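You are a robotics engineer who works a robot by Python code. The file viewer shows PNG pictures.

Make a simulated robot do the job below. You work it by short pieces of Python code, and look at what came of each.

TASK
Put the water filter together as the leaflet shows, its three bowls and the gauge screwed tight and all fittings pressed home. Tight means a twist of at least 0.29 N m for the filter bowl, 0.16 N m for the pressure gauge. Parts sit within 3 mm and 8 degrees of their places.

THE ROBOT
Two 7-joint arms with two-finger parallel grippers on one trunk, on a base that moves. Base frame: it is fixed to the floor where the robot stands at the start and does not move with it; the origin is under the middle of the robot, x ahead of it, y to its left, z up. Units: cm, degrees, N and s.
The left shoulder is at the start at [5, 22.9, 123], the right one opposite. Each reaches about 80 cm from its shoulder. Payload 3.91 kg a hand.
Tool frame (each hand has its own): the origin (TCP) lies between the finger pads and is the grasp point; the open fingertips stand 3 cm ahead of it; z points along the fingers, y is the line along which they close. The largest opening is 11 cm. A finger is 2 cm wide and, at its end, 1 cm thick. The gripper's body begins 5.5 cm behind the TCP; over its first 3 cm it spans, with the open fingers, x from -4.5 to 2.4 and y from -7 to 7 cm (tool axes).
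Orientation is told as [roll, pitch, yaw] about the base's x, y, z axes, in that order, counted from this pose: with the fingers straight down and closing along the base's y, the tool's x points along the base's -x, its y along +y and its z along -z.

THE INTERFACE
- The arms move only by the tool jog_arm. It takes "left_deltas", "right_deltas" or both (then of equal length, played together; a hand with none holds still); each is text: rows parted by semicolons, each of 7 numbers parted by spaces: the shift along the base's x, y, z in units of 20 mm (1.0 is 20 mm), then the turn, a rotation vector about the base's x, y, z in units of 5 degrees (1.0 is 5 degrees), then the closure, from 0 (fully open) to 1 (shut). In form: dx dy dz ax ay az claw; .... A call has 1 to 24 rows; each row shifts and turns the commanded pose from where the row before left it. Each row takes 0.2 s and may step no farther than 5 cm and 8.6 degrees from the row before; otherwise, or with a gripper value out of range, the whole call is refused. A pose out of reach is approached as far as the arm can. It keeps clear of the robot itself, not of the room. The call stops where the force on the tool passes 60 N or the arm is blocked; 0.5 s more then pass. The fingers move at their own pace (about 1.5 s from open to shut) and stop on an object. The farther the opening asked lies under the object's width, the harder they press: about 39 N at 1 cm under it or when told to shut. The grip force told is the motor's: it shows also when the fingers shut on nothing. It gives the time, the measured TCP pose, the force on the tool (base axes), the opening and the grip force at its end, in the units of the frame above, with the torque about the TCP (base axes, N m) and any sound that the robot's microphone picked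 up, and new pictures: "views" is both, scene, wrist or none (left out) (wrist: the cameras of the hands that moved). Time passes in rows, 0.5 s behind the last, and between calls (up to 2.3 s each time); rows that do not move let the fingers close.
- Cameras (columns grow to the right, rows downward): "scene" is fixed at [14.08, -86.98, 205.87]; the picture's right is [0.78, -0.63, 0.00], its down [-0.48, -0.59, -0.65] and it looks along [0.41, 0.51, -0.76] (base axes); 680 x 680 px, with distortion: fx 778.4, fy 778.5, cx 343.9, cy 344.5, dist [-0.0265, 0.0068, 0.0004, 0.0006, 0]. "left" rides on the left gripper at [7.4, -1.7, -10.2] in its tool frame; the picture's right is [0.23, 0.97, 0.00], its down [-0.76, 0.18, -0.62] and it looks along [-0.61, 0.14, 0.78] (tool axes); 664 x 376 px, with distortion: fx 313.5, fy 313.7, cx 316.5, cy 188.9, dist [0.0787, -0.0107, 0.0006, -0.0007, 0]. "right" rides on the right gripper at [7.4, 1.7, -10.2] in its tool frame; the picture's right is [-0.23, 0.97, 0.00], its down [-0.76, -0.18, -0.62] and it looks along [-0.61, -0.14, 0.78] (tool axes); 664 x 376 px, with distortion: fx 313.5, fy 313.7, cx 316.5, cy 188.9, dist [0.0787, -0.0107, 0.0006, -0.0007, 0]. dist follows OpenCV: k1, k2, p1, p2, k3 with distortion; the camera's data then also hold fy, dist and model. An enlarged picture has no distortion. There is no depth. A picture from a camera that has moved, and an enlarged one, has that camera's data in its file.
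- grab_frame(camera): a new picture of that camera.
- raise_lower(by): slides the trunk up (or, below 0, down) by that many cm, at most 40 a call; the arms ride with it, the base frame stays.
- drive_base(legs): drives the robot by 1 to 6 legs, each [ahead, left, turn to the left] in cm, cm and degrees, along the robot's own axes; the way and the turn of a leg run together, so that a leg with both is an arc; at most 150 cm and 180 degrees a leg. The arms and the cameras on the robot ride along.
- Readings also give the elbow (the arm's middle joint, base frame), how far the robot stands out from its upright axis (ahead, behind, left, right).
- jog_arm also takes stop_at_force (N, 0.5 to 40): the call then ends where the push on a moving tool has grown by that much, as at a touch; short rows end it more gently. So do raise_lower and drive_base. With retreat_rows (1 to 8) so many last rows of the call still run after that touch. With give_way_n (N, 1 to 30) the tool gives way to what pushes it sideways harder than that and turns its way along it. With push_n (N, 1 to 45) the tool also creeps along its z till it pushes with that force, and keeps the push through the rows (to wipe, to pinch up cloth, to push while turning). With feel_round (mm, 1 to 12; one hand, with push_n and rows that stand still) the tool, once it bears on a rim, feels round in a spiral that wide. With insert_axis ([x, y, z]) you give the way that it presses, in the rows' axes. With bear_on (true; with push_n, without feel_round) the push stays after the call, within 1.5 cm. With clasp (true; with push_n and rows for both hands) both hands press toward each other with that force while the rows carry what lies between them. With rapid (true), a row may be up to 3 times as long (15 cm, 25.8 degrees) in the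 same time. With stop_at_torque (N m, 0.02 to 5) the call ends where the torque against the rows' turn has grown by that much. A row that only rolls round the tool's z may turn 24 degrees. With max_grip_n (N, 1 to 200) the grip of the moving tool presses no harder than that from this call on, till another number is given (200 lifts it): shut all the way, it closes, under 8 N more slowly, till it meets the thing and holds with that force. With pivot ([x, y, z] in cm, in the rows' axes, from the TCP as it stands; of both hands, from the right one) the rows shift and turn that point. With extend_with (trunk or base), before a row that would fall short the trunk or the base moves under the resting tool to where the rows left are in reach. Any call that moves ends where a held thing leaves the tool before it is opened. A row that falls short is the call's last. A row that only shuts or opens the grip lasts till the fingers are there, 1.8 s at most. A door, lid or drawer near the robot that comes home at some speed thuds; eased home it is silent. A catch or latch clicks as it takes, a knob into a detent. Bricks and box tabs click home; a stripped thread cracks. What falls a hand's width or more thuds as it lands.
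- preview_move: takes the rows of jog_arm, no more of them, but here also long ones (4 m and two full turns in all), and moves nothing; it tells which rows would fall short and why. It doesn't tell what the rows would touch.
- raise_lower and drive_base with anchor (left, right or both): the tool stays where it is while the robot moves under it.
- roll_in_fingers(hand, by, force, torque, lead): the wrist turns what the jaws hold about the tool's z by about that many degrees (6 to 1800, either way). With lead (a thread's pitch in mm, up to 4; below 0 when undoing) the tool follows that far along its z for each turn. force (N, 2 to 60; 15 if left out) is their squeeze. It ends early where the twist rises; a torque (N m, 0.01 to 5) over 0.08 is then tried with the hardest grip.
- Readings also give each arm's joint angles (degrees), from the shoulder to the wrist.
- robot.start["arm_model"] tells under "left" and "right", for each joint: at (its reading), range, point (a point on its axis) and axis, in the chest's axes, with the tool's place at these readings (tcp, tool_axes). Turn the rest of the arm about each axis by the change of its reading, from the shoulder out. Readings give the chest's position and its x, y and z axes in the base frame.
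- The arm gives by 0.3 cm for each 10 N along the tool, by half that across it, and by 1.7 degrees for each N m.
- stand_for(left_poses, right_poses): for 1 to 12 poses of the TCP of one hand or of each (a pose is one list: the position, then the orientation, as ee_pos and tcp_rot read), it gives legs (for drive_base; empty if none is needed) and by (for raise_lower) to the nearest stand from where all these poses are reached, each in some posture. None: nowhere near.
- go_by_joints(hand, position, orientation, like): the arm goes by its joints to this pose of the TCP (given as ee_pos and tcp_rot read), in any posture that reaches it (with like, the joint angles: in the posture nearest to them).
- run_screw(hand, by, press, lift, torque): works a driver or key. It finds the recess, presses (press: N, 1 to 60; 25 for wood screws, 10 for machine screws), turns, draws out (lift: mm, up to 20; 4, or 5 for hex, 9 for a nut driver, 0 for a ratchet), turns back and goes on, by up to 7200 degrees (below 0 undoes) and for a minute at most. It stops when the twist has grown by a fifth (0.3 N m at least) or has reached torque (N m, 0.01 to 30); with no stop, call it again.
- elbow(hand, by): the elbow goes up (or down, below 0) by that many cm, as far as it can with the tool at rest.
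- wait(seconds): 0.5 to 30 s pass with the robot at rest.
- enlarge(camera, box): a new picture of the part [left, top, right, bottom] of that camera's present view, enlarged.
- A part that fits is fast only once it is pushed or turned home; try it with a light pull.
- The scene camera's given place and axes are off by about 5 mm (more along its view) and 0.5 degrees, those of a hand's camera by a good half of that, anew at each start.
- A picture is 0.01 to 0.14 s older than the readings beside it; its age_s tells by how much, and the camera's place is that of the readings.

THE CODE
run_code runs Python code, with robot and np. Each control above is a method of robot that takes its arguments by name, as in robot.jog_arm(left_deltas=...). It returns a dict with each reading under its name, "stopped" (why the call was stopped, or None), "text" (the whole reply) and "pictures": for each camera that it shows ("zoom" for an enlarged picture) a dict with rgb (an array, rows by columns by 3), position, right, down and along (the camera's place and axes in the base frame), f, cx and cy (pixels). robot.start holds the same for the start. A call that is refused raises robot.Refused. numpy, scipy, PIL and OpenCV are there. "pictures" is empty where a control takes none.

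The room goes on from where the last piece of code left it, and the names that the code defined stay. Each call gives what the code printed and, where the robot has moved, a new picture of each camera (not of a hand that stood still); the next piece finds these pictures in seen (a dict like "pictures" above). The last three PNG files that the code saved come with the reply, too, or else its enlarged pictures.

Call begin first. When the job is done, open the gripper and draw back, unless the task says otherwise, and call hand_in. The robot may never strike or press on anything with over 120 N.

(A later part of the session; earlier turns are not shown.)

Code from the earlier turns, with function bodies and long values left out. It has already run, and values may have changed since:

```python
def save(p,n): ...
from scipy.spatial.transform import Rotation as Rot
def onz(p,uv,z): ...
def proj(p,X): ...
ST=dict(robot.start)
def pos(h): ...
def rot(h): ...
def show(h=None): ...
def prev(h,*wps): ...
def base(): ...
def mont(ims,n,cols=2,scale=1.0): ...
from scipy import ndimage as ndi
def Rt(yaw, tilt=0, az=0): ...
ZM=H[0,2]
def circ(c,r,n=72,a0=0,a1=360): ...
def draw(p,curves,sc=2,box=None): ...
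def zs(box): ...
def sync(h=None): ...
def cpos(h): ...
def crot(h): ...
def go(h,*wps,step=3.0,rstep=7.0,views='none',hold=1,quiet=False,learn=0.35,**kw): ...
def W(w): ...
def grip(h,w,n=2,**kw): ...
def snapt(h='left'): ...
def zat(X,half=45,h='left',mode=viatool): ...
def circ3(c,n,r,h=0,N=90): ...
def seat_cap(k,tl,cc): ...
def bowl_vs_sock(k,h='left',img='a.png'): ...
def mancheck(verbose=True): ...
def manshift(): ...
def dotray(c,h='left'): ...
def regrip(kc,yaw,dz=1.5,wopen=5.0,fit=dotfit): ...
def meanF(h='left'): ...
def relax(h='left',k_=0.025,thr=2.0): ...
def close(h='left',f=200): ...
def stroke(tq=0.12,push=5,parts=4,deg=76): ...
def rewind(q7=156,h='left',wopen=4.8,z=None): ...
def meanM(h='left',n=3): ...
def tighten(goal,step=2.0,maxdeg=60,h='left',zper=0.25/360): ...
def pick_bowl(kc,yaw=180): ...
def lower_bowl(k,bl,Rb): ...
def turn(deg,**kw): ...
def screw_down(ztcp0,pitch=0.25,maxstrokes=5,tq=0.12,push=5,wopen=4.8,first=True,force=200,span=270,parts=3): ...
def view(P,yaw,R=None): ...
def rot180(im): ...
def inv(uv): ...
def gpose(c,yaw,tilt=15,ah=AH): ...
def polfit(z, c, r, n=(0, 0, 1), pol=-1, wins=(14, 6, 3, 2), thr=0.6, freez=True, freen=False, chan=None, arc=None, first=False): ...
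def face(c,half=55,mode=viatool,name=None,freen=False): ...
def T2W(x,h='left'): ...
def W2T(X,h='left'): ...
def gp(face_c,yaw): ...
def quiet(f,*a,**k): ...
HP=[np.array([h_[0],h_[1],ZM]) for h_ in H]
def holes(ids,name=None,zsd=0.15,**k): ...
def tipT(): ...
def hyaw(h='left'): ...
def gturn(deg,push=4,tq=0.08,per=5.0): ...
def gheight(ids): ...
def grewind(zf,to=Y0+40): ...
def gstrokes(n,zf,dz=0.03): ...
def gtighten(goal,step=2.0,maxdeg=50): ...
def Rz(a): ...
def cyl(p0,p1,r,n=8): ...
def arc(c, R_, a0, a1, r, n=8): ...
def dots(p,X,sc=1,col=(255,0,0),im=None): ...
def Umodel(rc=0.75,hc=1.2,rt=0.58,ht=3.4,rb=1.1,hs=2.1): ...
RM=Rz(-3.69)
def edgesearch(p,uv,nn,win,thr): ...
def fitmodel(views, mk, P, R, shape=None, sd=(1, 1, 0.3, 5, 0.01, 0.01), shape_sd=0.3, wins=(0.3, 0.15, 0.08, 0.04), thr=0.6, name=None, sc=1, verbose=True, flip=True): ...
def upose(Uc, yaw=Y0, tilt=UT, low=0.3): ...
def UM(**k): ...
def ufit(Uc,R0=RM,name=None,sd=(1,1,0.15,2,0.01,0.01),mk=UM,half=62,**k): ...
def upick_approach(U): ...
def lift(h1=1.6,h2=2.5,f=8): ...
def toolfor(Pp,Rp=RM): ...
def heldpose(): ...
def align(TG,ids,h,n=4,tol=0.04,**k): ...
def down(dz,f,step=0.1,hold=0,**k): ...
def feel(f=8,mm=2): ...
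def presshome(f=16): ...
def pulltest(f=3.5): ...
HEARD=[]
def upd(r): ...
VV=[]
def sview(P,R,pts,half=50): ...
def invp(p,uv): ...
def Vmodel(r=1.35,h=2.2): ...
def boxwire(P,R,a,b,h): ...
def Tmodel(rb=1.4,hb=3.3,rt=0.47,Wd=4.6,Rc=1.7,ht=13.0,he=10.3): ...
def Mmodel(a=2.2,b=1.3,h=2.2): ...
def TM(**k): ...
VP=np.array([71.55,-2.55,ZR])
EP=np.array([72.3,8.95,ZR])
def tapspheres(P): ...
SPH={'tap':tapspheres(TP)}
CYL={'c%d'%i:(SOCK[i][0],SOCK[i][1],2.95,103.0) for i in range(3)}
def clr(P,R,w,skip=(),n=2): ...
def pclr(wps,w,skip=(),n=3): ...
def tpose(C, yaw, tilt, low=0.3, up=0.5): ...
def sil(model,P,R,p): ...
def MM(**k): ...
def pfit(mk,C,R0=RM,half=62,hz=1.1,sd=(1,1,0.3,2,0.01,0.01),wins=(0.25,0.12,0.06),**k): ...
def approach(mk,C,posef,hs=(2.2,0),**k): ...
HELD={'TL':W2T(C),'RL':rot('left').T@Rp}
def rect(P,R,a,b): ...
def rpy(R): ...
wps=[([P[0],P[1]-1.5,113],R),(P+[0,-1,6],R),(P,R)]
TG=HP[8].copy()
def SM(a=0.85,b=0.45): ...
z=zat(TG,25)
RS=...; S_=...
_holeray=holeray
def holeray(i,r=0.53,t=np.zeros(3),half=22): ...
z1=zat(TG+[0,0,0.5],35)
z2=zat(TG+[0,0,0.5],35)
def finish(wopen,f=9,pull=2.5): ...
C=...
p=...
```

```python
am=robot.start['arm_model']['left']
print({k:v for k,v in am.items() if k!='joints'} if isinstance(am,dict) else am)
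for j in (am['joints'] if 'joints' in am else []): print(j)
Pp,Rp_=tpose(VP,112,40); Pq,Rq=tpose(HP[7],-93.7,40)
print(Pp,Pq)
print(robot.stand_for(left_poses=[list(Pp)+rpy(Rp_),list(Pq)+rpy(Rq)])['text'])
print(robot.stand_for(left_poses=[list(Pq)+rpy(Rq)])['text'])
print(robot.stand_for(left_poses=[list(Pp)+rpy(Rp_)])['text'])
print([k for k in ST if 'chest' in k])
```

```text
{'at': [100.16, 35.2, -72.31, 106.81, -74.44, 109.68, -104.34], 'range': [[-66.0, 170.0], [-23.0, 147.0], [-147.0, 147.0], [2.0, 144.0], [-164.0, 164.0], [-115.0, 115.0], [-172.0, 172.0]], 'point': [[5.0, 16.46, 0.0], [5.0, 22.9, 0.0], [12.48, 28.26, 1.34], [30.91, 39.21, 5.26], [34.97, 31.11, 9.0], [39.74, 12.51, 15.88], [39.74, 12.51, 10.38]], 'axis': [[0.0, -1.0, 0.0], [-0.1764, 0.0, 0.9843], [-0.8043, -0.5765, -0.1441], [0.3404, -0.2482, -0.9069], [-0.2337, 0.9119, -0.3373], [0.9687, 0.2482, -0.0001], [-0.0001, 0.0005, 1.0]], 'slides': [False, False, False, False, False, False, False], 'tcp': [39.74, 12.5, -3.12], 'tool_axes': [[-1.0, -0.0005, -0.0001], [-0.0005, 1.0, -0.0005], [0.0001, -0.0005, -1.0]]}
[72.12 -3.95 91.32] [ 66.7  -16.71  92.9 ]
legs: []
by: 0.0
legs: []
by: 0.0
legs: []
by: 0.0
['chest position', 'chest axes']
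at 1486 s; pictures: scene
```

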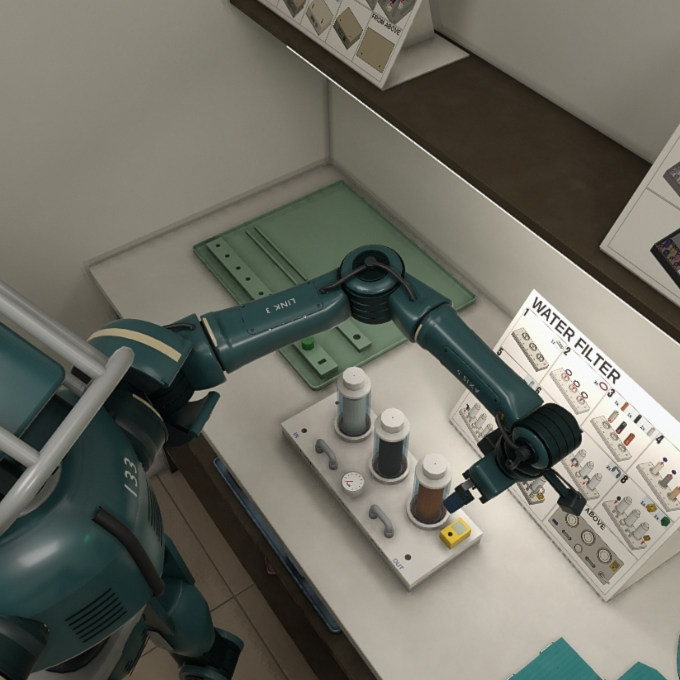

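```python
AX=np.array(am['axis']);PT=np.array(am['point']);AT=np.array(am['at']);RG=np.array(am['range'])
TA=np.array(am['tool_axes']).T
def fk(q,cp=None,ca=None):
    cp=np.array(ST['chest position']) if cp is None else cp; ca=np.array(ST['chest axes']).T if ca is None else ca
    R=np.eye(3);t=np.zeros(3);pts=[];axs=[]
    for i in range(7):
        pts.append(R@PT[i]+t); axs.append(R@AX[i]); Ri=Rot.from_rotvec(AX[i]*(q[i]-AT[i]),degrees=True).as_matrix(); t=t+R@(PT[i]-Ri@PT[i]); R=R@Ri
    return cp+ca@(R@np.array(am['tcp'])+t),ca@R@TA,cp+np.array(pts)@ca.T,np.array(axs)@ca.T
q0=np.array(ST['left_joint angles']); p_,R_,pts,_=fk(q0); print(p_,pos('left'),pts[3],ST['left_elbow'],np.abs(R_-rot('left')).max())
def ik(P,R,q,**k):
    q=np.array(q,float)
    for it in range(12):
        p_,R_,pts,axs=fk(q,**k); e=np.r_[P-p_,Rot.from_matrix(R@R_.T).as_rotvec()*20]
        if np.linalg.norm(e)<0.02: break
        J=np.vstack([np.cross(axs,p_-pts).T,axs.T*20]); q=q+np.degrees(J.T@np.linalg.solve(J@J.T+1e-2*np.eye(6),e))
    return q
def linkclr(q,**k):
    _,_,pts,_=fk(q,**k); out=[]
    segs={'fore':(pts[3],pts[5],5.0),'upper':(pts[1],pts[3],5.5),'wristhub':(pts[5],pts[5],6.5),'elbow':(pts[3],pts[3],7)}
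    for nm,(a,b,r) in segs.items():
        X=a+(b-a)*np.linspace(0,1,20)[:,None]
        for k_,(x,y,rc,zt) in CYL.items():
            dr=np.hypot(X[:,0]-x,X[:,1]-y)-rc; dz=X[:,2]-zt; out.append((round(float(np.where((dr>0)&(dz>0),np.hypot(dr,dz),np.maximum(dr,dz)).min()-r),1),nm,k_))
        for k_,(C,rs) in SPH.items(): out.append((round(float((np.linalg.norm(X[:,None]-C[None],axis=2)-rs).min()-r),1),nm,k_))
    return sorted(out)[0]
def simpath(wps,q=None,p=None,R=None,**k):
    q=np.array(ST['left_joint angles']) if q is None else q; p=cpos('left') if p is None else p; R=crot('left') if R is None else R
    for wp in wps:
        p1=np.array(wp[0],float); R1=wp[1]; rv=Rot.from_matrix(R1@R.T).as_rotvec(); m=int(max(1,np.linalg.norm(p1-p)/2,np.linalg.norm(rv)*57.3/6)); worst=(99,); lim=99
        for i in range(1,m+1):
            q=ik(p+(p1-p)*i/m,Rot.from_rotvec(rv*i/m).as_matrix()@R,q,**k); worst=min(worst,linkclr(q,**k)); lim=min(lim,np.minimum(q-RG[:,0],RG[:,1]-q).min())
        print(np.round(p1),'q',np.round(q),'limit margin',round(lim),'elbow',np.round(fk(q,**k)[2][3]),worst); p=p1;R=R1
    return q
A=[([67,-30,114],Rt(95,20,95)),([73,-12,113],Rt(105,25,105)),([74.5,-10,100],Rt(112,40,112)),(Pp-3.5*Rp_[:,2]*[1,1,0]+[0,0,3],Rp_),(Pp,Rp_)]
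q=simpath(A)
B1=[(Pp+[1.5,-4,3],Rp_),([74.5,-10,100],Rp_),([73,-12,113],Rt(112,25,112)),([71,-13,113],Rt(50,15,50)),([70,-13,113],Rt(-20,15,-20)),([68,-14,113],Rt(-93.7,25,-93.7)),([67,-14,105],Rq),(Pq,Rq)]
simpath(B1,q,Pp,Rp_); print()
B2=B1[:3]+[([71,-13,113],Rt(170,15,170)),([70,-13,113],Rt(220,15,220))]+B1[-3:]
simpath(B2,q,Pp,Rp_);
```

```text
[ 64.3  -55.06 112.94] [ 64.29 -55.03 112.92] [ 63.16 -31.33 132.82] [62.98, -31.13, 132.81] 0.0022646843092212245
[ 67. -30. 114.] q [ 114.   89. -107.  113.  -88.  117.   -3.] limit margin -2 elbow [ 61.  -7. 128.] (20.2, 'fore', 'k0')
[ 73. -12. 113.] q [ 113.  111. -100.  103. -109.  125.  -31.] limit margin -10 elbow [ 54.   1. 124.] (19.5, 'fore', 'k0')
[ 74. -10. 100.] q [ 105.  100. -127.   87. -106.  106.  -21.] limit margin -7 elbow [ 58.  -3. 126.] (8.9, 'wristhub', 'k0')
[73. -6. 94.] q [ 102.  101. -135.   85. -106.   93.  -21.] limit margin 12 elbow [ 58.  -2. 125.] (5.8, 'wristhub', 'c0')
[72. -4. 91.] q [ 101.  100. -142.   83. -104.   86.  -21.] limit margin 5 elbow [ 58.  -2. 125.] (5.1, 'wristhub', 'c0')
[74. -8. 94.] q [ 103.   97. -137.   84. -103.   93.  -20.] limit margin 8 elbow [ 59.  -3. 126.] (5.1, 'wristhub', 'c0')
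[ 74. -10. 100.] q [ 106.  100. -127.   87. -106.  106.  -21.] limit margin 9 elbow [ 58.  -3. 126.] (6.6, 'wristhub', 'c0')
[ 73. -12. 113.] q [ 115.  111. -102.  100. -107.  127.  -25.] limit margin -12 elbow [ 55.   1. 123.] (10.5, 'wristhub', 'k0')
[ 71. -13. 113.] q [ 113.  124.  -94.  119. -110.  112.  -83.] limit margin -11 elbow [ 49.   5. 121.] (20.3, 'wristhub', 'k0')
[ 70. -13. 113.] q [ 112.  134.  -89.  122. -101.   99. -158.] limit margin 4 elbow [ 44.   7. 120.] (20.8, 'wristhub', 'k0')
[ 68. -14. 113.] q [ 117.  136.  -90.  111.  -80.  102. -236.] limit margin -64 elbow [ 44.   6. 118.] (22.2, 'fore', 'tap')
[ 67. -14. 105.] q [ 126.  147. -103.  105.  -78.   93. -251.] limit margin -79 elbow [ 39.   5. 113.] (12.0, 'wristhub', 'tap')
[ 67. -17.  93.] q [ 133.  151. -122.   99.  -88.   81. -260.] limit margin -88 elbow [ 38.   3. 109.] (1.6, 'wristhub', 'tap')

[74. -8. 94.] q [ 103.   97. -137.   84. -103.   93.  -20.] limit margin 8 elbow [ 59.  -3. 126.] (5.1, 'wristhub', 'c0')
[ 74. -10. 100.] q [ 106.  100. -127.   87. -106.  106.  -21.] limit margin 9 elbow [ 58.  -3. 126.] (6.6, 'wristhub', 'c0')
[ 73. -12. 113.] q [ 115.  111. -102.  100. -107.  127.  -25.] limit margin -12 elbow [ 55.   1. 123.] (10.5, 'wristhub', 'k0')
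[ 71. -13. 113.] q [ 126.  117. -101.   99.  -95.  126.   32.] limit margin -12 elbow [ 53.   2. 120.] (19.5, 'elbow', 'tap')
[ 70. -13. 113.] q [131. 124. -98. 102. -91. 123.  81.] limit margin -11 elbow [ 50.   2. 117.] (19.3, 'elbow', 'tap')
[ 68. -14. 113.] q [137. 136. -94. 111. -89. 116. 125.] limit margin -7 elbow [ 46.   2. 112.] (19.2, 'fore', 'tap')
[ 67. -14. 105.] q [ 142.  150. -101.  105.  -89.  108.  111.] limit margin -3 elbow [ 40.   0. 107.] (12.0, 'wristhub', 'tap')
[ 67. -17.  93.] q [ 147.  158. -115.   99. -100.   96.   99.] limit margin -11 elbow [ 38.  -2. 104.] (1.6, 'wristhub', 'tap')
at 1486 s; pictures: none, as the robot has not moved
```

```python
print(np.round(ST['chest axes'],3))
def hypo(x,y,th): return dict(cp=np.array([x,y,127.3]),ca=Rz(th))
c_,th_=base()
for (x,y,th) in [(16.5,-3,-45),(15,0,-35),(16.5,2,-50)]:
    print('BASE',x,y,th); K=hypo(x,y,th)
    qs=np.array([84.,77,-83,111,-91,91,-21]); ps=np.array([72,-8,110.]); Rs=Rt(95,5,95); qs=ik(ps,Rs,qs,**K)
    A=[([74,-11,106],Rt(112,20,112)),([74.5,-10,98],Rp_),(Pp+[1.2,-3,2.5],Rp_),(Pp,Rp_)]
    q=simpath(A,qs,ps,Rs,**K)
    B=[(Pp+[1.2,-3,2.5],Rp_),([74.5,-10,98],Rp_),([74,-11,106],Rt(112,20,112)),([73,-10,111],Rt(130,8,130)),([71,-11,112],Rt(200,8,200)),([68,-12,112],Rt(266.3,12,266.3)),([66.7,-15,106],Rt(266.3,30,266.3)),([66.7,-16.2,100],Rq),(Pq,Rq)]
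    simpath(B,q,Pp,Rp_,**K)
```

```text
[[ 0.53 -0.85  0.  ]
 [ 0.85  0.53  0.  ]
 [ 0.    0.    1.  ]]
BASE 16.5 -3 -45
[ 74. -11. 106.] q [ 84.  52. -87.  83. -91. 107.   8.] limit margin 8 elbow [ 67.  12. 125.] (15.6, 'wristhub', 'k0')
[ 74. -10.  98.] q [ 77.  38. -95.  60. -93. 113.  -0.] limit margin 2 elbow [ 66.   4. 121.] (7.7, 'wristhub', 'k0')
[73. -7. 94.] q [ 72.  42. -96.  65. -94. 108.   1.] limit margin 4 elbow [ 66.   7. 120.] (5.5, 'wristhub', 'c0')
[72. -4. 91.] q [ 69.  47. -97.  70. -94. 104.   3.] limit margin 9 elbow [ 66.  10. 119.] (5.1, 'wristhub', 'c0')
[73. -7. 94.] q [ 72.  42. -96.  65. -94. 108.   1.] limit margin 7 elbow [ 66.   7. 120.] (5.1, 'wristhub', 'c0')
[ 74. -10.  98.] q [ 77.  38. -95.  60. -93. 113.  -0.] limit margin 2 elbow [ 66.   4. 121.] (6.5, 'wristhub', 'c0')
[ 74. -11. 106.] q [ 84.  52. -88.  83. -90. 107.   8.] limit margin 3 elbow [ 67.  12. 125.] (9.3, 'wristhub', 'k0')
[ 73. -10. 111.] q [ 87.  62. -82.  95. -87. 103.  28.] limit margin 9 elbow [ 66.  17. 127.] (17.8, 'wristhub', 'k0')
[ 71. -11. 112.] q [ 87.  66. -80. 100. -82.  96. 100.] limit margin 12 elbow [ 66.  19. 127.] (21.9, 'fore', 'tap')
[ 68. -12. 112.] q [ 87.  71. -81. 114. -87.  85. 174.] limit margin -2 elbow [ 65.  22. 127.] (22.7, 'fore', 'tap')
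[ 67. -15. 106.] q [ 76.  76. -84. 118. -92.  55. 172.] limit margin -1 elbow [ 64.  24. 125.] (15.4, 'wristhub', 'tap')
[ 67. -16. 100.] q [ 66.  76. -88. 114. -95.  34. 166.] limit margin 2 elbow [ 63.  24. 124.] (7.6, 'wristhub', 'tap')
[ 67. -17.  93.] q [ 60.  70. -92. 107. -99.  25. 165.] limit margin 6 elbow [ 64.  22. 121.] (1.6, 'wristhub', 'tap')
BASE 15 0 -35
[ 74. -11. 106.] q [ 86.  27. -88.  58. -94. 108.  -2.] limit margin 7 elbow [ 63.  10. 125.] (15.6, 'wristhub', 'k0')
[ 74. -10.  98.] q [  72.  -38. -106.  -72. -109.  103.  -69.] limit margin -74 elbow [ 38. -14. 120.] (9.3, 'wristhub', 'k0')
[73. -7. 94.] q [  70.   -8. -101.  -14. -102.  105.  -38.] limit margin -16 elbow [ 52.  -6. 117.] (5.5, 'wristhub', 'c0')
[72. -4. 91.] q [  66.  -13. -102.  -27. -102.  100.  -45.] limit margin -29 elbow [ 49.  -7. 115.] (5.1, 'wristhub', 'c0')
[73. -7. 94.] q [  70.   -8. -101.  -14. -102.  105.  -38.] limit margin -23 elbow [ 52.  -6. 117.] (5.1, 'wristhub', 'c0')
[ 74. -10.  98.] q [  77.    1. -100.    9.  -99.  112.  -26.] limit margin -7 elbow [ 56.  -3. 120.] (6.5, 'wristhub', 'c0')
[ 74. -11. 106.] q [ 83.  27. -83.  58. -98. 110.  -2.] limit margin 2 elbow [ 62.  10. 124.] (9.3, 'wristhub', 'k0')
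[ 73. -10. 111.] q [ 85.  38. -76.  75. -94. 106.  22.] limit margin 6 elbow [ 63.  15. 125.] (17.8, 'wristhub', 'k0')
[ 71. -11. 112.] q [ 82.  41. -71.  81. -90. 102.  95.] limit margin 9 elbow [ 63.  17. 125.] (21.2, 'fore', 'tap')
[ 68. -12. 112.] q [ 79.  47. -69.  97. -94.  92. 170.] limit margin 2 elbow [ 63.  21. 124.] (21.5, 'fore', 'tap')
[ 67. -15. 106.] q [ 65.  51. -67. 102. -98.  67. 167.] limit margin 3 elbow [ 61.  24. 119.] (15.4, 'wristhub', 'tap')
[ 67. -16. 100.] q [ 55.  52. -66. 100. -99.  50. 160.] limit margin 7 elbow [ 60.  25. 116.] (7.6, 'wristhub', 'tap')
[ 67. -17.  93.] q [  49.   48.  -69.   92. -101.   43.  155.] limit margin 13 elbow [ 59.  24. 113.] (1.6, 'wristhub', 'tap')
BASE 16.5 2 -50
[ 74. -11. 106.] q [ 84.  52. -87.  80. -90. 107.  10.] limit margin 8 elbow [ 68.  12. 125.] (15.6, 'wristhub', 'k0')
[ 74. -10.  98.] q [ 77.  37. -95.  55. -91. 113.   0.] limit margin 2 elbow [ 67.   5. 121.] (7.7, 'wristhub', 'k0')
[73. -7. 94.] q [ 72.  42. -96.  61. -92. 108.   3.] limit margin 4 elbow [ 67.   7. 120.] (5.5, 'wristhub', 'c0')
[72. -4. 91.] q [ 69.  46. -96.  67. -92. 105.   5.] limit margin 9 elbow [ 67.  10. 119.] (5.1, 'wristhub', 'c0')
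[73. -7. 94.] q [ 72.  42. -96.  61. -92. 108.   3.] limit margin 7 elbow [ 67.   7. 120.] (5.1, 'wristhub', 'c0')
[ 74. -10.  98.] q [ 77.  37. -95.  55. -91. 113.   0.] limit margin 2 elbow [ 67.   5. 121.] (6.5, 'wristhub', 'c0')
[ 74. -11. 106.] q [ 84.  52. -87.  80. -90. 107.  10.] limit margin 3 elbow [ 68.  12. 125.] (9.3, 'wristhub', 'k0')
[ 73. -10. 111.] q [ 87.  62. -82.  93. -87. 103.  32.] limit margin 9 elbow [ 68.  17. 127.] (17.8, 'wristhub', 'k0')
[ 71. -11. 112.] q [ 88.  65. -81.  98. -82.  95. 103.] limit margin 13 elbow [ 68.  19. 127.] (21.9, 'fore', 'tap')
[ 68. -12. 112.] q [ 87.  70. -81. 112. -88.  85. 178.] limit margin -6 elbow [ 67.  22. 127.] (22.7, 'fore', 'tap')
[ 67. -15. 106.] q [ 76.  75. -84. 116. -95.  55. 177.] limit margin -6 elbow [ 66.  24. 125.] (15.4, 'wristhub', 'tap')
[ 67. -16. 100.] q [  67.   75.  -88.  113. -100.   34.  174.] limit margin -4 elbow [ 66.  25. 123.] (7.6, 'wristhub', 'tap')
[ 67. -17.  93.] q [  60.   69.  -92.  105. -105.   25.  174.] limit margin -2 elbow [ 66.  22. 121.] (1.6, 'wristhub', 'tap')
at 1486 s; pictures: none, as the robot has not moved
```

```python
for (x,y,th) in [(16.5,-12,-30),(16.5,-16,-22)]:
    print('BASE',x,y,th); K=hypo(x,y,th)
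    qs=np.array([84.,60,-83,100,-91,91,-21]); ps=np.array([72,-8,110.]); Rs=Rt(95,5,95); qs=ik(ps,Rs,qs,**K)
    Pp,Rp_=tpose(VP,105,40)
    A=[([73.5,-11,105],Rt(105,20,105)),([73.5,-9,97],Rp_),(Pp,Rp_)]
    q=simpath(A,qs,ps,Rs,**K)
    B=[([73.5,-9,97],Rp_),([73.5,-11,105],Rt(105,20,105)),([73,-10,111],Rt(130,8,130)),([71,-11,112],Rt(200,8,200)),([68,-12,112],Rt(266.3,12,266.3)),([66.7,-15,106],Rt(266.3,30,266.3)),([66.7,-16.2,100],Rq),(Pq,Rq)]
    q=simpath(B,q,Pp,Rp_,**K)
    Pe,Re=tpose(EP,266.3,20); Pf,Rf=tpose(HP[0],266.3,20)
    E=[([66.7,-16.2,100],Rq),([66.7,-14,110],Re),(Pe+[0,2,18],Re),(Pe,Re),(Pe+[0,2,18],Re),(Pf+[0,2,18],Re),(Pf,Rf)]
    simpath(E,q,Pq,Rq,**K)
print(clr(Pp,Rp_,3.4,skip=['valve']),clr(Pq,Rq,3.4,skip=['valve'],n=4),clr(Pe,Re,2.6,skip=['elbow']),clr(Pf,Rf,2.6,n=3))
```

```text
BASE 16.5 -12 -30
[ 74. -11. 105.] q [ 85.  42. -90.  82. -95. 106.  -6.] limit margin 9 elbow [ 63.  10. 125.] (14.2, 'wristhub', 'k0')
[74. -9. 97.] q [  78.   31. -100.   64. -100.  111.  -10.] limit margin 4 elbow [ 63.   4. 121.] (5.3, 'wristhub', 'k0')
[72. -4. 91.] q [  72.   37. -102.   70. -102.  104.   -9.] limit margin 6 elbow [ 62.   8. 119.] (3.6, 'wristhub', 'c0')
[74. -9. 97.] q [  78.   31. -100.   64. -100.  111.  -10.] limit margin 4 elbow [ 63.   4. 121.] (3.8, 'wristhub', 'c0')
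[ 74. -11. 105.] q [ 85.  42. -90.  82. -95. 106.  -6.] limit margin 5 elbow [ 63.  10. 125.] (7.3, 'wristhub', 'k0')
[ 73. -10. 111.] q [ 88.  52. -83.  90. -89. 103.  19.] limit margin 10 elbow [ 62.  15. 127.] (16.2, 'wristhub', 'k0')
[ 71. -11. 112.] q [ 88.  56. -81.  95. -82.  98.  90.] limit margin 12 elbow [ 61.  17. 127.] (22.1, 'fore', 'tap')
[ 68. -12. 112.] q [ 87.  63. -80. 109. -85.  86. 163.] limit margin 9 elbow [ 59.  20. 127.] (22.8, 'fore', 'tap')
[ 67. -15. 106.] q [ 75.  68. -81. 113. -87.  59. 158.] limit margin 10 elbow [ 58.  23. 124.] (15.4, 'wristhub', 'tap')
[ 67. -16. 100.] q [ 64.  68. -83. 109. -84.  41. 148.] limit margin 16 elbow [ 57.  23. 122.] (7.6, 'wristhub', 'tap')
[ 67. -17.  93.] q [ 58.  62. -86. 102. -86.  34. 143.] limit margin 26 elbow [ 57.  21. 119.] (1.6, 'wristhub', 'tap')
[ 67. -16. 100.] q [ 64.  68. -83. 109. -84.  41. 148.] limit margin 24 elbow [ 57.  23. 122.] (3.5, 'wristhub', 'tap')
[ 67. -14. 110.] q [ 83.  65. -80. 113. -86.  75. 164.] limit margin 8 elbow [ 59.  21. 126.] (10.4, 'wristhub', 'tap')
[ 72.  12. 110.] q [ 79.  96. -80.  99. -71.  79. 117.] limit margin 11 elbow [ 47.  33. 128.] (19.8, 'wristhub', 'tap')
[72. 10. 92.] q [ 65.  85. -97.  91. -71.  49. 110.] limit margin 39 elbow [ 51.  30. 125.] (10.0, 'wristhub', 'tap')
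[ 72.  12. 110.] q [ 80.  96. -81.  99. -71.  79. 117.] limit margin 36 elbow [ 47.  33. 128.] (11.3, 'wristhub', 'tap')
[ 58. -16. 111.] q [ 84.  62. -80. 128. -90.  76. 182.] limit margin -10 elbow [ 60.  20. 126.] (21.0, 'wristhub', 'tap')
[ 58. -18.  93.] q [  65.   54.  -93.  117. -115.   57.  182.] limit margin -11 elbow [ 60.  17. 119.] (7.3, 'wristhub', 'c0')
BASE 16.5 -16 -22
[ 74. -11. 105.] q [ 85.  36. -91.  77. -97. 105. -11.] limit margin 10 elbow [ 60.   9. 125.] (14.2, 'wristhub', 'k0')
[74. -9. 97.] q [  79.   23. -101.   59. -102.  110.  -17.] limit margin 5 elbow [ 60.   2. 121.] (5.3, 'wristhub', 'k0')
[72. -4. 91.] q [  73.   30. -103.   65. -105.  103.  -15.] limit margin 7 elbow [ 59.   6. 119.] (3.6, 'wristhub', 'c0')
[74. -9. 97.] q [  79.   23. -101.   59. -102.  110.  -17.] limit margin 5 elbow [ 60.   2. 121.] (3.8, 'wristhub', 'c0')
[ 74. -11. 105.] q [ 86.  36. -91.  77. -97. 105. -11.] limit margin 6 elbow [ 60.   9. 125.] (7.3, 'wristhub', 'k0')
[ 73. -10. 111.] q [ 88.  45. -83.  85. -90. 103.  13.] limit margin 10 elbow [ 59.  13. 127.] (16.2, 'wristhub', 'k0')
[ 71. -11. 112.] q [ 88.  49. -80.  90. -83.  99.  84.] limit margin 11 elbow [ 58.  16. 127.] (22.1, 'wristhub', 'k0')
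[ 68. -12. 112.] q [ 86.  56. -79. 105. -85.  87. 157.] limit margin 15 elbow [ 56.  19. 126.] (22.9, 'fore', 'tap')
[ 67. -15. 106.] q [ 73.  61. -78. 108. -85.  63. 151.] limit margin 16 elbow [ 54.  22. 123.] (15.4, 'wristhub', 'tap')
[ 67. -16. 100.] q [ 63.  61. -79. 104. -81.  47. 140.] limit margin 24 elbow [ 53.  22. 120.] (7.6, 'wristhub', 'tap')
[ 67. -17.  93.] q [ 56.  56. -82.  97. -82.  40. 134.] limit margin 34 elbow [ 54.  20. 117.] (1.6, 'wristhub', 'tap')
[ 67. -16. 100.] q [ 63.  61. -79. 104. -81.  47. 140.] limit margin 32 elbow [ 53.  22. 120.] (3.5, 'wristhub', 'tap')
[ 67. -14. 110.] q [ 82.  58. -79. 108. -85.  77. 157.] limit margin 15 elbow [ 56.  20. 125.] (10.4, 'wristhub', 'tap')
[ 72.  12. 110.] q [ 78.  86. -77.  91. -72.  83. 113.] limit margin 18 elbow [ 45.  30. 127.] (19.8, 'wristhub', 'tap')
[72. 10. 92.] q [ 62.  76. -88.  83. -72.  56. 105.] limit margin 35 elbow [ 48.  28. 123.] (10.0, 'wristhub', 'tap')
[ 72.  12. 110.] q [ 78.  86. -77.  91. -72.  83. 113.] limit margin 32 elbow [ 45.  30. 127.] (11.3, 'wristhub', 'tap')
[ 58. -16. 111.] q [ 83.  58. -78. 125. -88.  77. 175.] limit margin -3 elbow [ 56.  20. 125.] (21.0, 'wristhub', 'tap')
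[ 58. -18.  93.] q [  64.   50.  -91.  114. -112.   58.  174.] limit margin -3 elbow [ 56.  17. 118.] (7.3, 'wristhub', 'c0')
[(1.5, 'body', 'tap'), (1.8, 'cam', 'deck')] [(1.2, 'finger', 's0'), (2.1, 'finger', 'c0'), (3.1, 'cam', 'tap'), (3.1, 'finger', 'k0')] [(4.2, 'finger', 'tap'), (4.5, 'body', 'tap')] [(0.1, 'body', 'c0'), (1.2, 'body', 'k0'), (1.3, 'housing', 'c0')]
at 1486 s; pictures: none, as the robot has not moved
```

```python
r=go('left',([60,-44,114],Rt(70,8,70),W(3.6)),step=2.5); show('left')
def driveto(x,y,th):
    c,t0=base(); t=np.radians(t0); dx=x-c[0]; dy=y-c[1]
    legs=[[float(dx*np.cos(t)+dy*np.sin(t)),float(-dx*np.sin(t)+dy*np.cos(t)),0.0]]
    if abs(th-t0)>0.5: legs.append([0.0,0.0,float(th-t0)])
    r=upd(robot.drive_base(legs=legs)); sync(); print(r['stopped'],base()); show(); return r
r=driveto(16.0,-15,-25)
```

```text
left p [ 59.94 -43.89 113.81] r [ 0.  -7.8 70.2] F [-0.2  0.   0.3] M [0.03 0.   0.03] w 3.62 g 0.2 q [ 108.   70. -101.  117.  -83.  100.   -6.] el [ 64. -17. 131.]
None (array([ 16.  , -14.96, 127.74]), np.float64(-25.39659148402004))
left p [ 64.12  -1.14 113.85] r [  0.1  -7.8 102.7] F [-0.3 -0.6 -0.1] M [ 0.04  0.03 -0.03] w 3.62 g 0.0 q [ 108.   70. -101.  116.  -83.  100.   -6.] el [ 54.  24. 131.]
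right p [ 40.93 -48.99 119.29] r [  0.    0.1 -25.5] F [-0.2 -0.5  0.5] M [0.03 0.   0.  ] w 11.0 g 0.1 q [  95.   53.  -74.  120.  -77.  105. -110.] el [ 19. -68. 130.]
at 1491 s; pictures: scene, right, left
```

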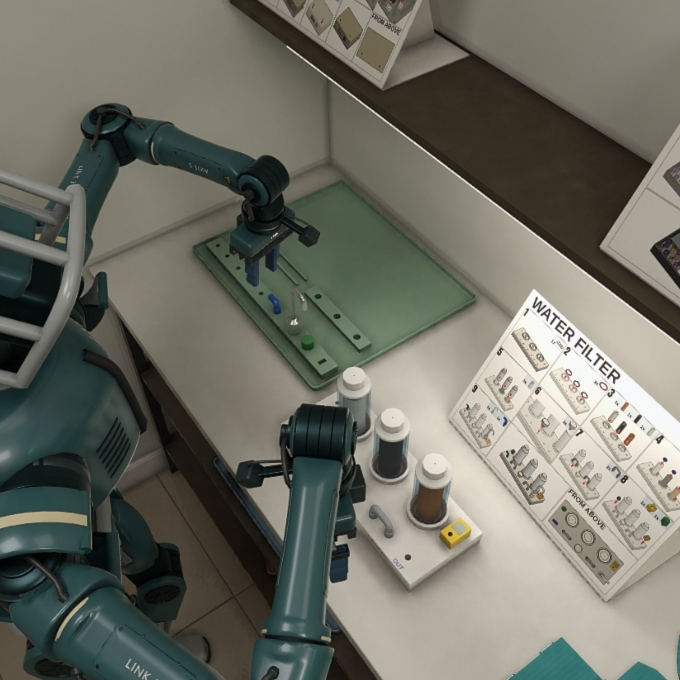

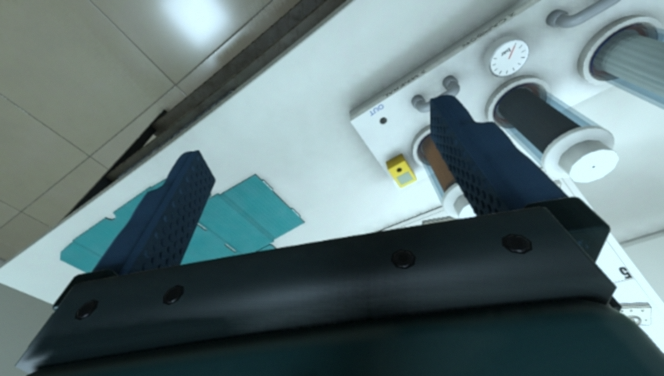

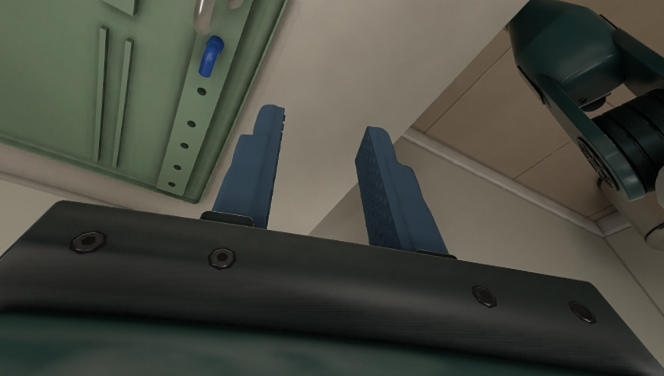

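```python
YV=105
Pp,Rp_=tpose(VP,YV,40,low=0.3,up=0.45)
A=[([70,-8,112],Rt(YV,8,YV)),([73.5,-11,105],Rt(YV,20,YV)),([73.5,-10,100],Rt(YV,30,YV)),(Pp-5*Rp_[:,2],Rp_)]
print(prev('left',*A,(Pp,Rp_))); print(pclr(A+[(Pp,Rp_)],3.6,skip=['valve'],n=4)); simpath(A+[(Pp,Rp_)])
r=go('left',*A[:2],step=2); show('left')
r=go('left',*A[2:],step=1.2,rstep=3,stop_at_force=4,hold=2); go('left',(None,),hold=1); show('left')
def VM(**k):
    d=dict(r=1.27,h=1.98); d.update(k); m=Vmodel(**d); m['rims']+=[([0,0,d['h']],0.1,'all')]; return m
C,Rv=pfit(VM,VP,half=45,sd=(1,1,0.2,0.01,0.01,0.01),name='a.png',flip=False,sc=2); save(zs([270,270,400,400]),'b.png')
```

```text
every row is in reach
[(1.5, 'body', 'tap', (72, -4, 91)), (1.8, 'cam', 'deck', (72, -4, 91)), (4.0, 'housing', 'c0', (73, -8, 97)), (4.6, 'housing', 'k0', (73, -8, 97))]
[ 70.  -8. 112.] q [ 103.   54. -102.   98.  -83.   95.   -6.] limit margin 16 elbow [ 58.  17. 132.] (22.5, 'wristhub', 'k0')
[ 74. -11. 105.] q [  95.   38. -108.   79.  -86.   96.  -10.] limit margin 19 elbow [ 61.   8. 129.] (14.2, 'wristhub', 'k0')
[ 74. -10. 100.] q [  90.   31. -112.   70.  -88.   99.  -11.] limit margin 16 elbow [ 61.   5. 127.] (8.7, 'wristhub', 'k0')
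[73. -7. 95.] q [  84.   28. -117.   64.  -91.  100.  -13.] limit margin 15 elbow [ 61.   3. 124.] (4.4, 'wristhub', 'c0')
[72. -4. 91.] q [  80.   31. -118.   65.  -93.   95.  -12.] limit margin 17 elbow [ 61.   5. 122.] (3.6, 'wristhub', 'c0')
left p [ 73.38 -10.97 104.91] r [ -0.2 -19.8 105.1] F [-0.9  0.4 -0.7] M [ 0.02  0.01 -0.03] w 3.62 g 0.1 q [  95.   38. -107.   79.  -87.   96.  -10.] el [ 61.   8. 129.]
left p [72.97 -7.18 95.19] r [  0.1 -39.9 104.8] F [-0.4  0.5 -0.5] M [ 0.   -0.01 -0.02] w 3.62 g 0.1 q [  84.   28. -116.   64.  -91.  101.  -13.] el [ 61.   3. 124.]
fit [71.68 -2.67 88.04] rpy [ 0.   0.  -3.7] {} n 91 mad 0.009
at 1499 s; pictures: scene, left, a.png, b.png
```

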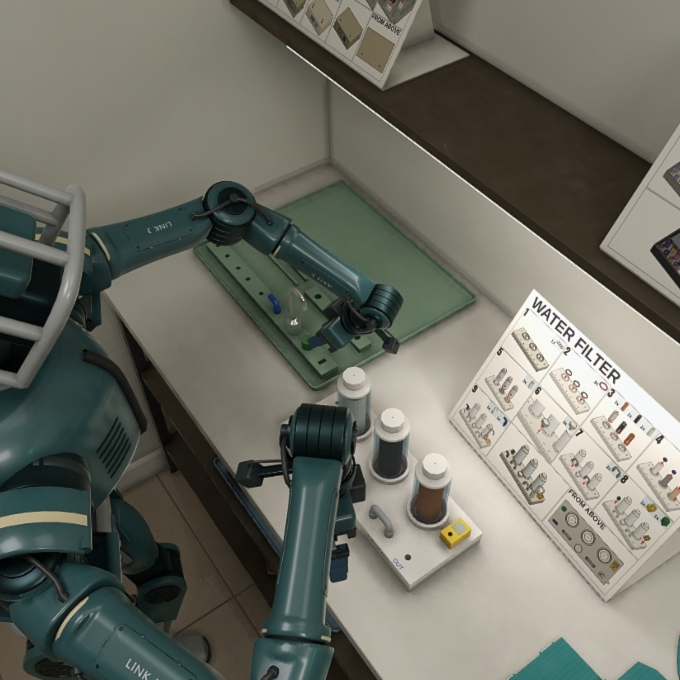

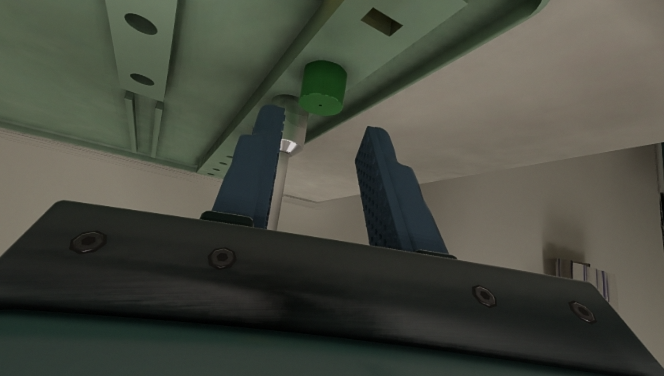

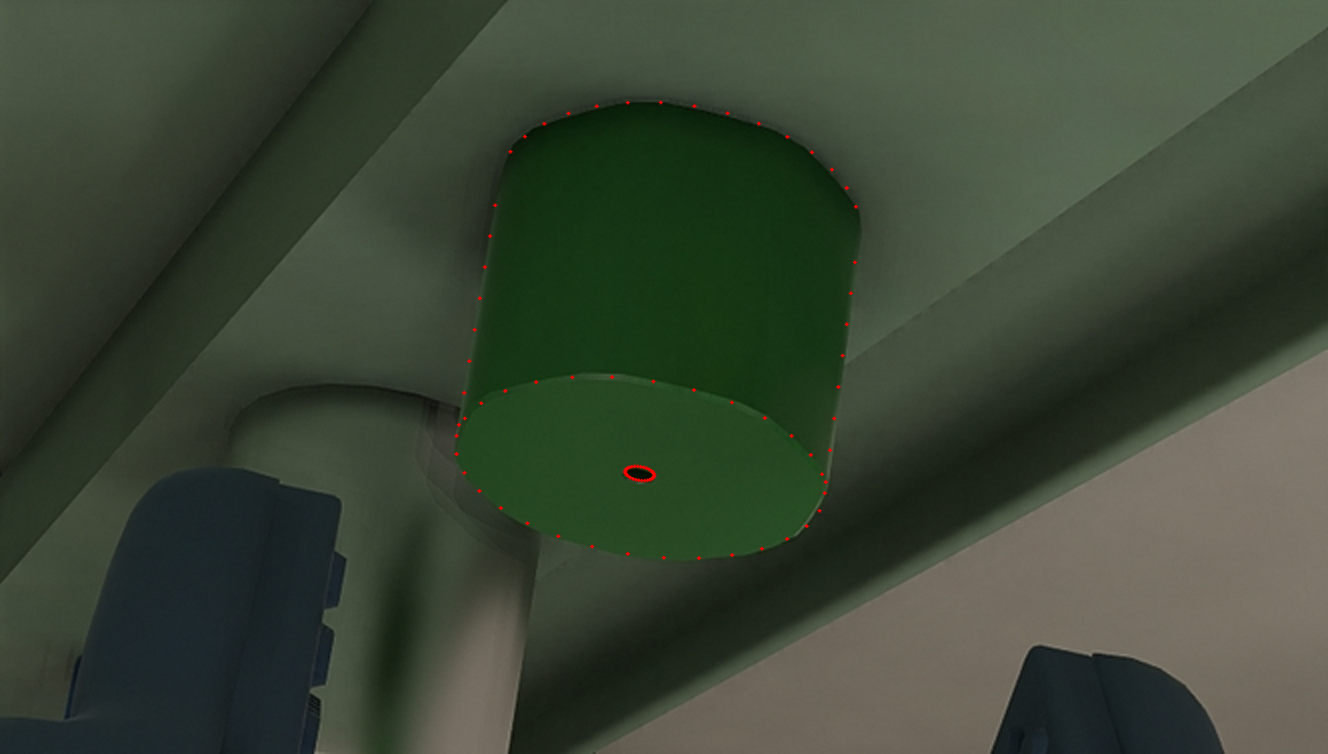

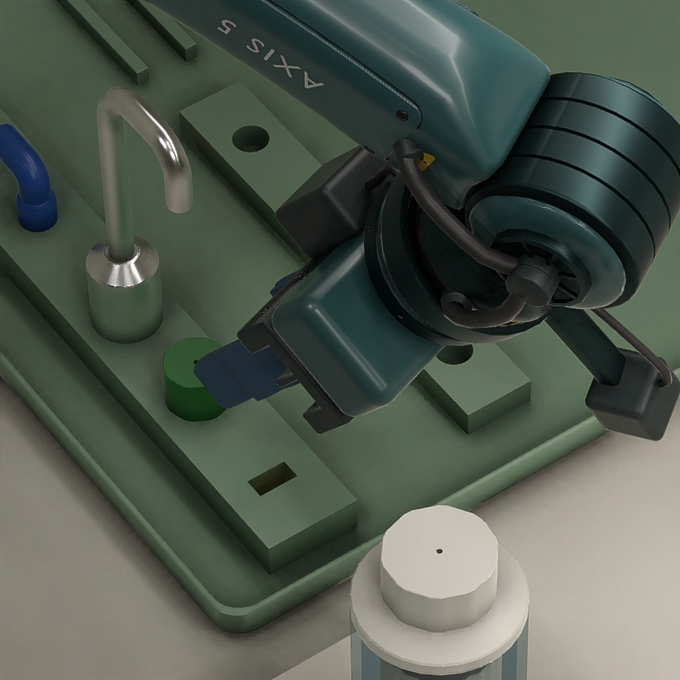

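```python
vp=lambda C:tpose(C,YV,40,low=0.3,up=0.45)
for back in (2.2,0):
    P,R=vp(C); d=P-back*R[:,2]-pos('left'); print('need',d)
    r=go('left',(cpos('left')+d,),step=0.5,stop_at_force=3,learn=0,hold=2); assert not r['stopped']
    C,Rv=pfit(VM,C,half=45,sd=(1,1,0.2,0.01,0.01,0.01),name='a.png',flip=False,sc=2)
for i in range(2):
    P,R=vp(C); d=P-pos('left'); print('need',d,W2T(C))
    if abs(d@rot('left')[:,1])<0.05 and np.linalg.norm(d)<0.15: break
    r=go('left',(cpos('left')+d*0.9,),stop_at_force=3,learn=0,hold=2); C,Rv=pfit(VM,C,half=45,sd=(1,1,0.2,0.01,0.01,0.01),name='a.png',flip=False,sc=2)
show('left'); save(zs([270,270,400,400]),'b.png')
```

```text
need [-0.52  1.65 -2.23]
fit [71.61 -2.52 88.08] rpy [ 0.   0.  -3.7] {} n 90 mad 0.015
need [-0.49  1.29 -1.56]
fit [71.64 -2.56 88.04] rpy [ 0.   0.  -3.7] {} n 87 mad 0.011
need [ 0.03  0.03 -0.11] [ 0.95 -0.03  3.58]
left p [72.01 -4.08 91.39] r [  0.  -39.9 104.8] F [0.1 0.1 0.2] M [-0.01  0.01 -0.03] w 3.62 g 0.1 q [  80.   31. -117.   66.  -94.   96.  -12.] el [ 61.   5. 122.]
at 1502 s; pictures: scene, left, a.png, b.png
```

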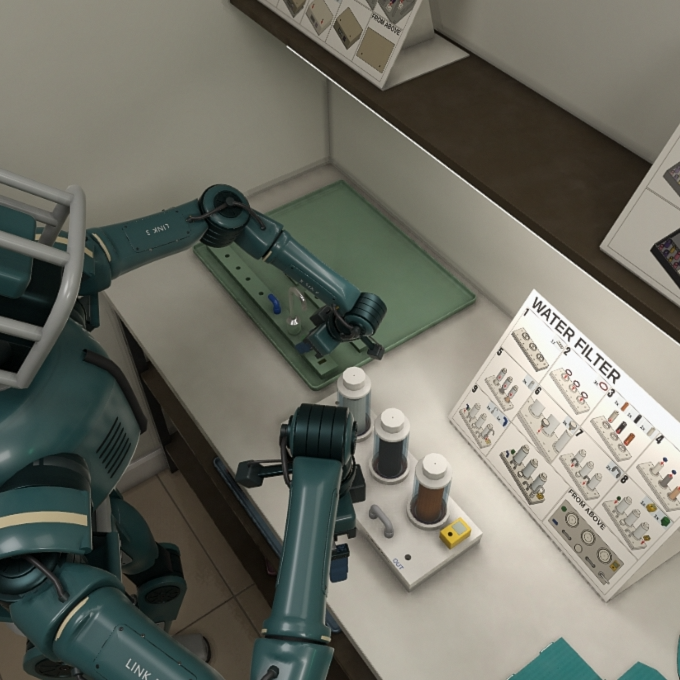

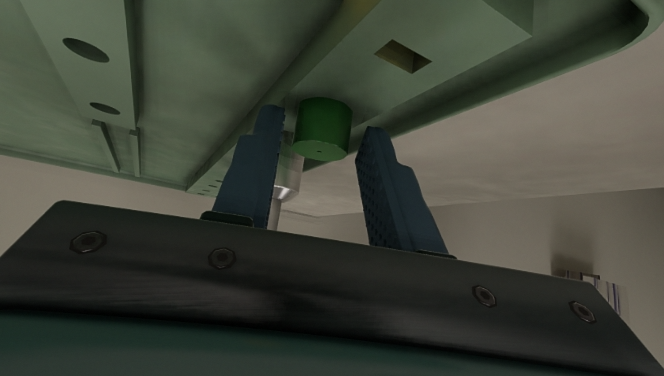

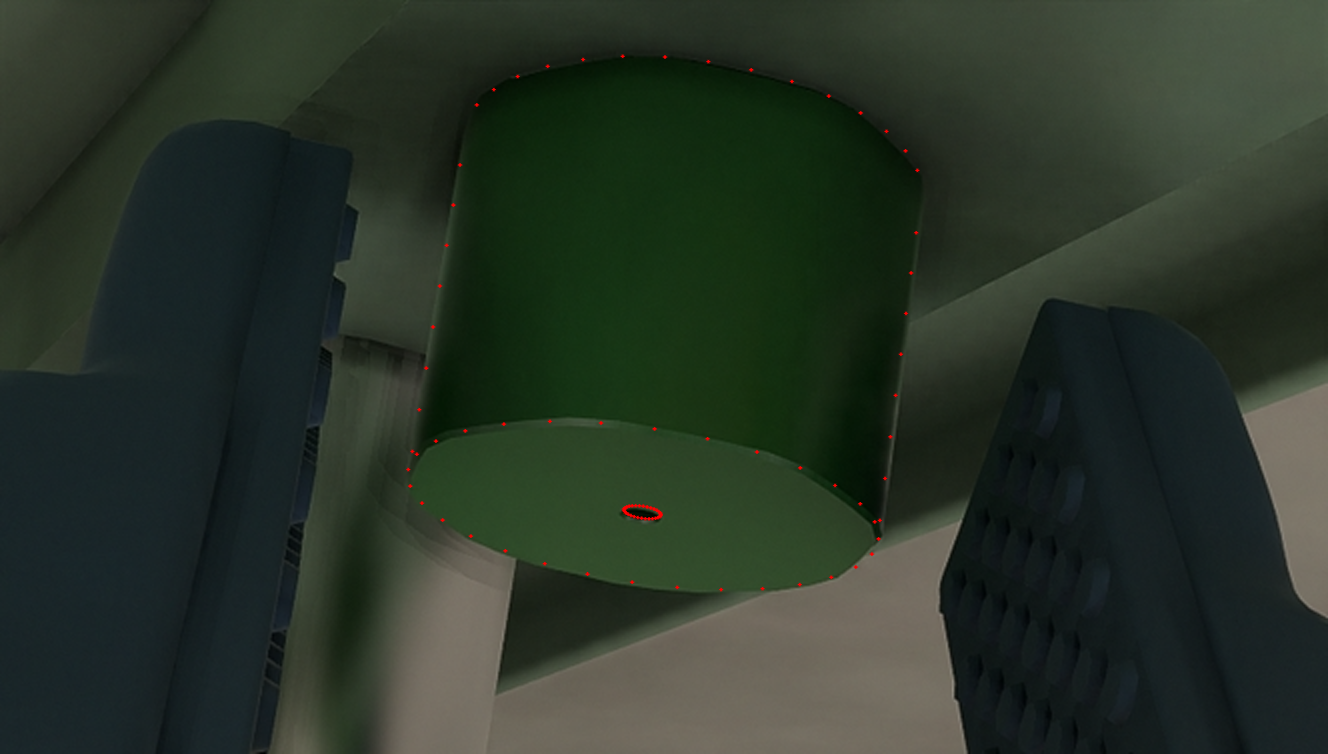

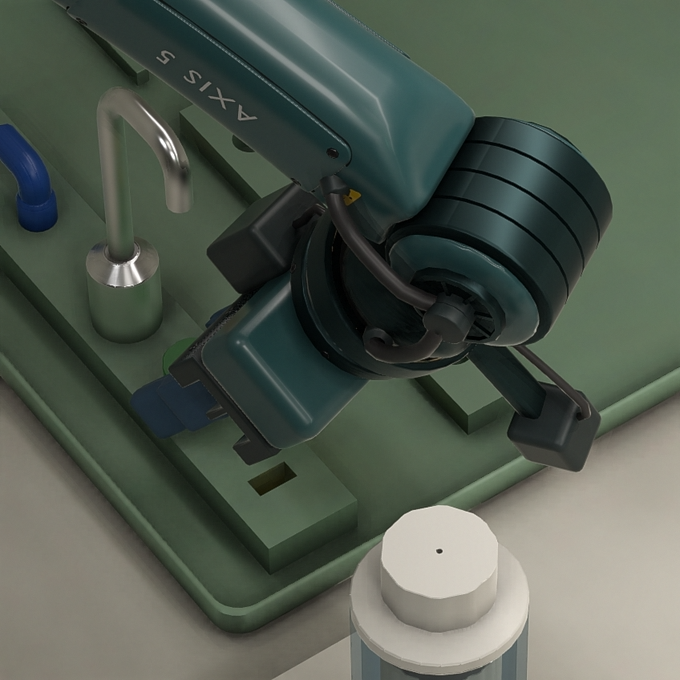

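```python
go('left',(cpos('left')+[0.01,0.02,-0.08],),learn=0,hold=1)
close(f=200); show('left')
C,Rv=pfit(VM,C,half=45,sd=(1,1,0.2,0.01,3,3),wins=(0.15,0.08,0.05)); TL=W2T(C); print(TL,W2T(VP))
r=go('left',(cpos('left')+[0,0,1.8],),step=0.3,stop_at_force=6,learn=0); show('left'); assert not r['stopped']
z1=zat(VP+[0,0,1.5],45)
r=go('left',(cpos('left')-1.5*rot('left')[:,2],),step=0.5,stop_at_force=4,learn=0,hold=2); show('left')
C,Rv=pfit(VM,T2W(TL),Rv,half=45,hz=0.4,sd=(1,1,0.2,0.01,3,3),wins=(0.15,0.08,0.05),name='b.png',flip=False); HELD={'TL':W2T(C),'RL':rot('left').T@Rv}; print(HELD['TL'])
z2=zat(VP+[0,0,1.5],45)
mont([draw(z1,[circ(VP,0.43)],1),draw(z2,[circ(VP,0.43),circ3(C,Rv[:,2],0.4,-1.2)],1)],'a.png',2)
```

```text
left p [71.94 -4.09 91.26] r [ -0.1 -39.9 104.8] F [ 1.5 -0.7  1.4] M [-0.02 -0.06 -0.03] w 2.3 g 38.7 q [  80.   31. -117.   66.  -94.   96.  -12.] el [ 61.   5. 122.]
fit [71.52 -2.58 88.02] rpy [-2.2  1.6 -3.7] {} n 73 mad 0.014
[0.88 0.03 3.49] [ 0.82 -0.01  3.46]
left p [71.75 -3.92 93.08] r [  0.1 -39.9 104.8] F [-0.4  0.3  0. ] M [ 0.02  0.   -0.01] w 2.3 g 39.0 q [  82.   33. -117.   69.  -93.   98.  -12.] el [ 61.   6. 123.]
left p [72.12 -4.85 94.28] r [  0.  -39.8 104.8] F [ 0.5  0.2 -1.1] M [-0.01 -0.01  0.02] w 2.3 g 38.9 q [  83.   32. -116.   68.  -93.   99.  -12.] el [ 61.   5. 123.]
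fit [71.68 -3.38 91.03] rpy [-2.   0.6 -3.7] {} n 85 mad 0.011
[0.9  0.05 3.48]
at 1507 s; pictures: scene, left, b.png, a.png
```

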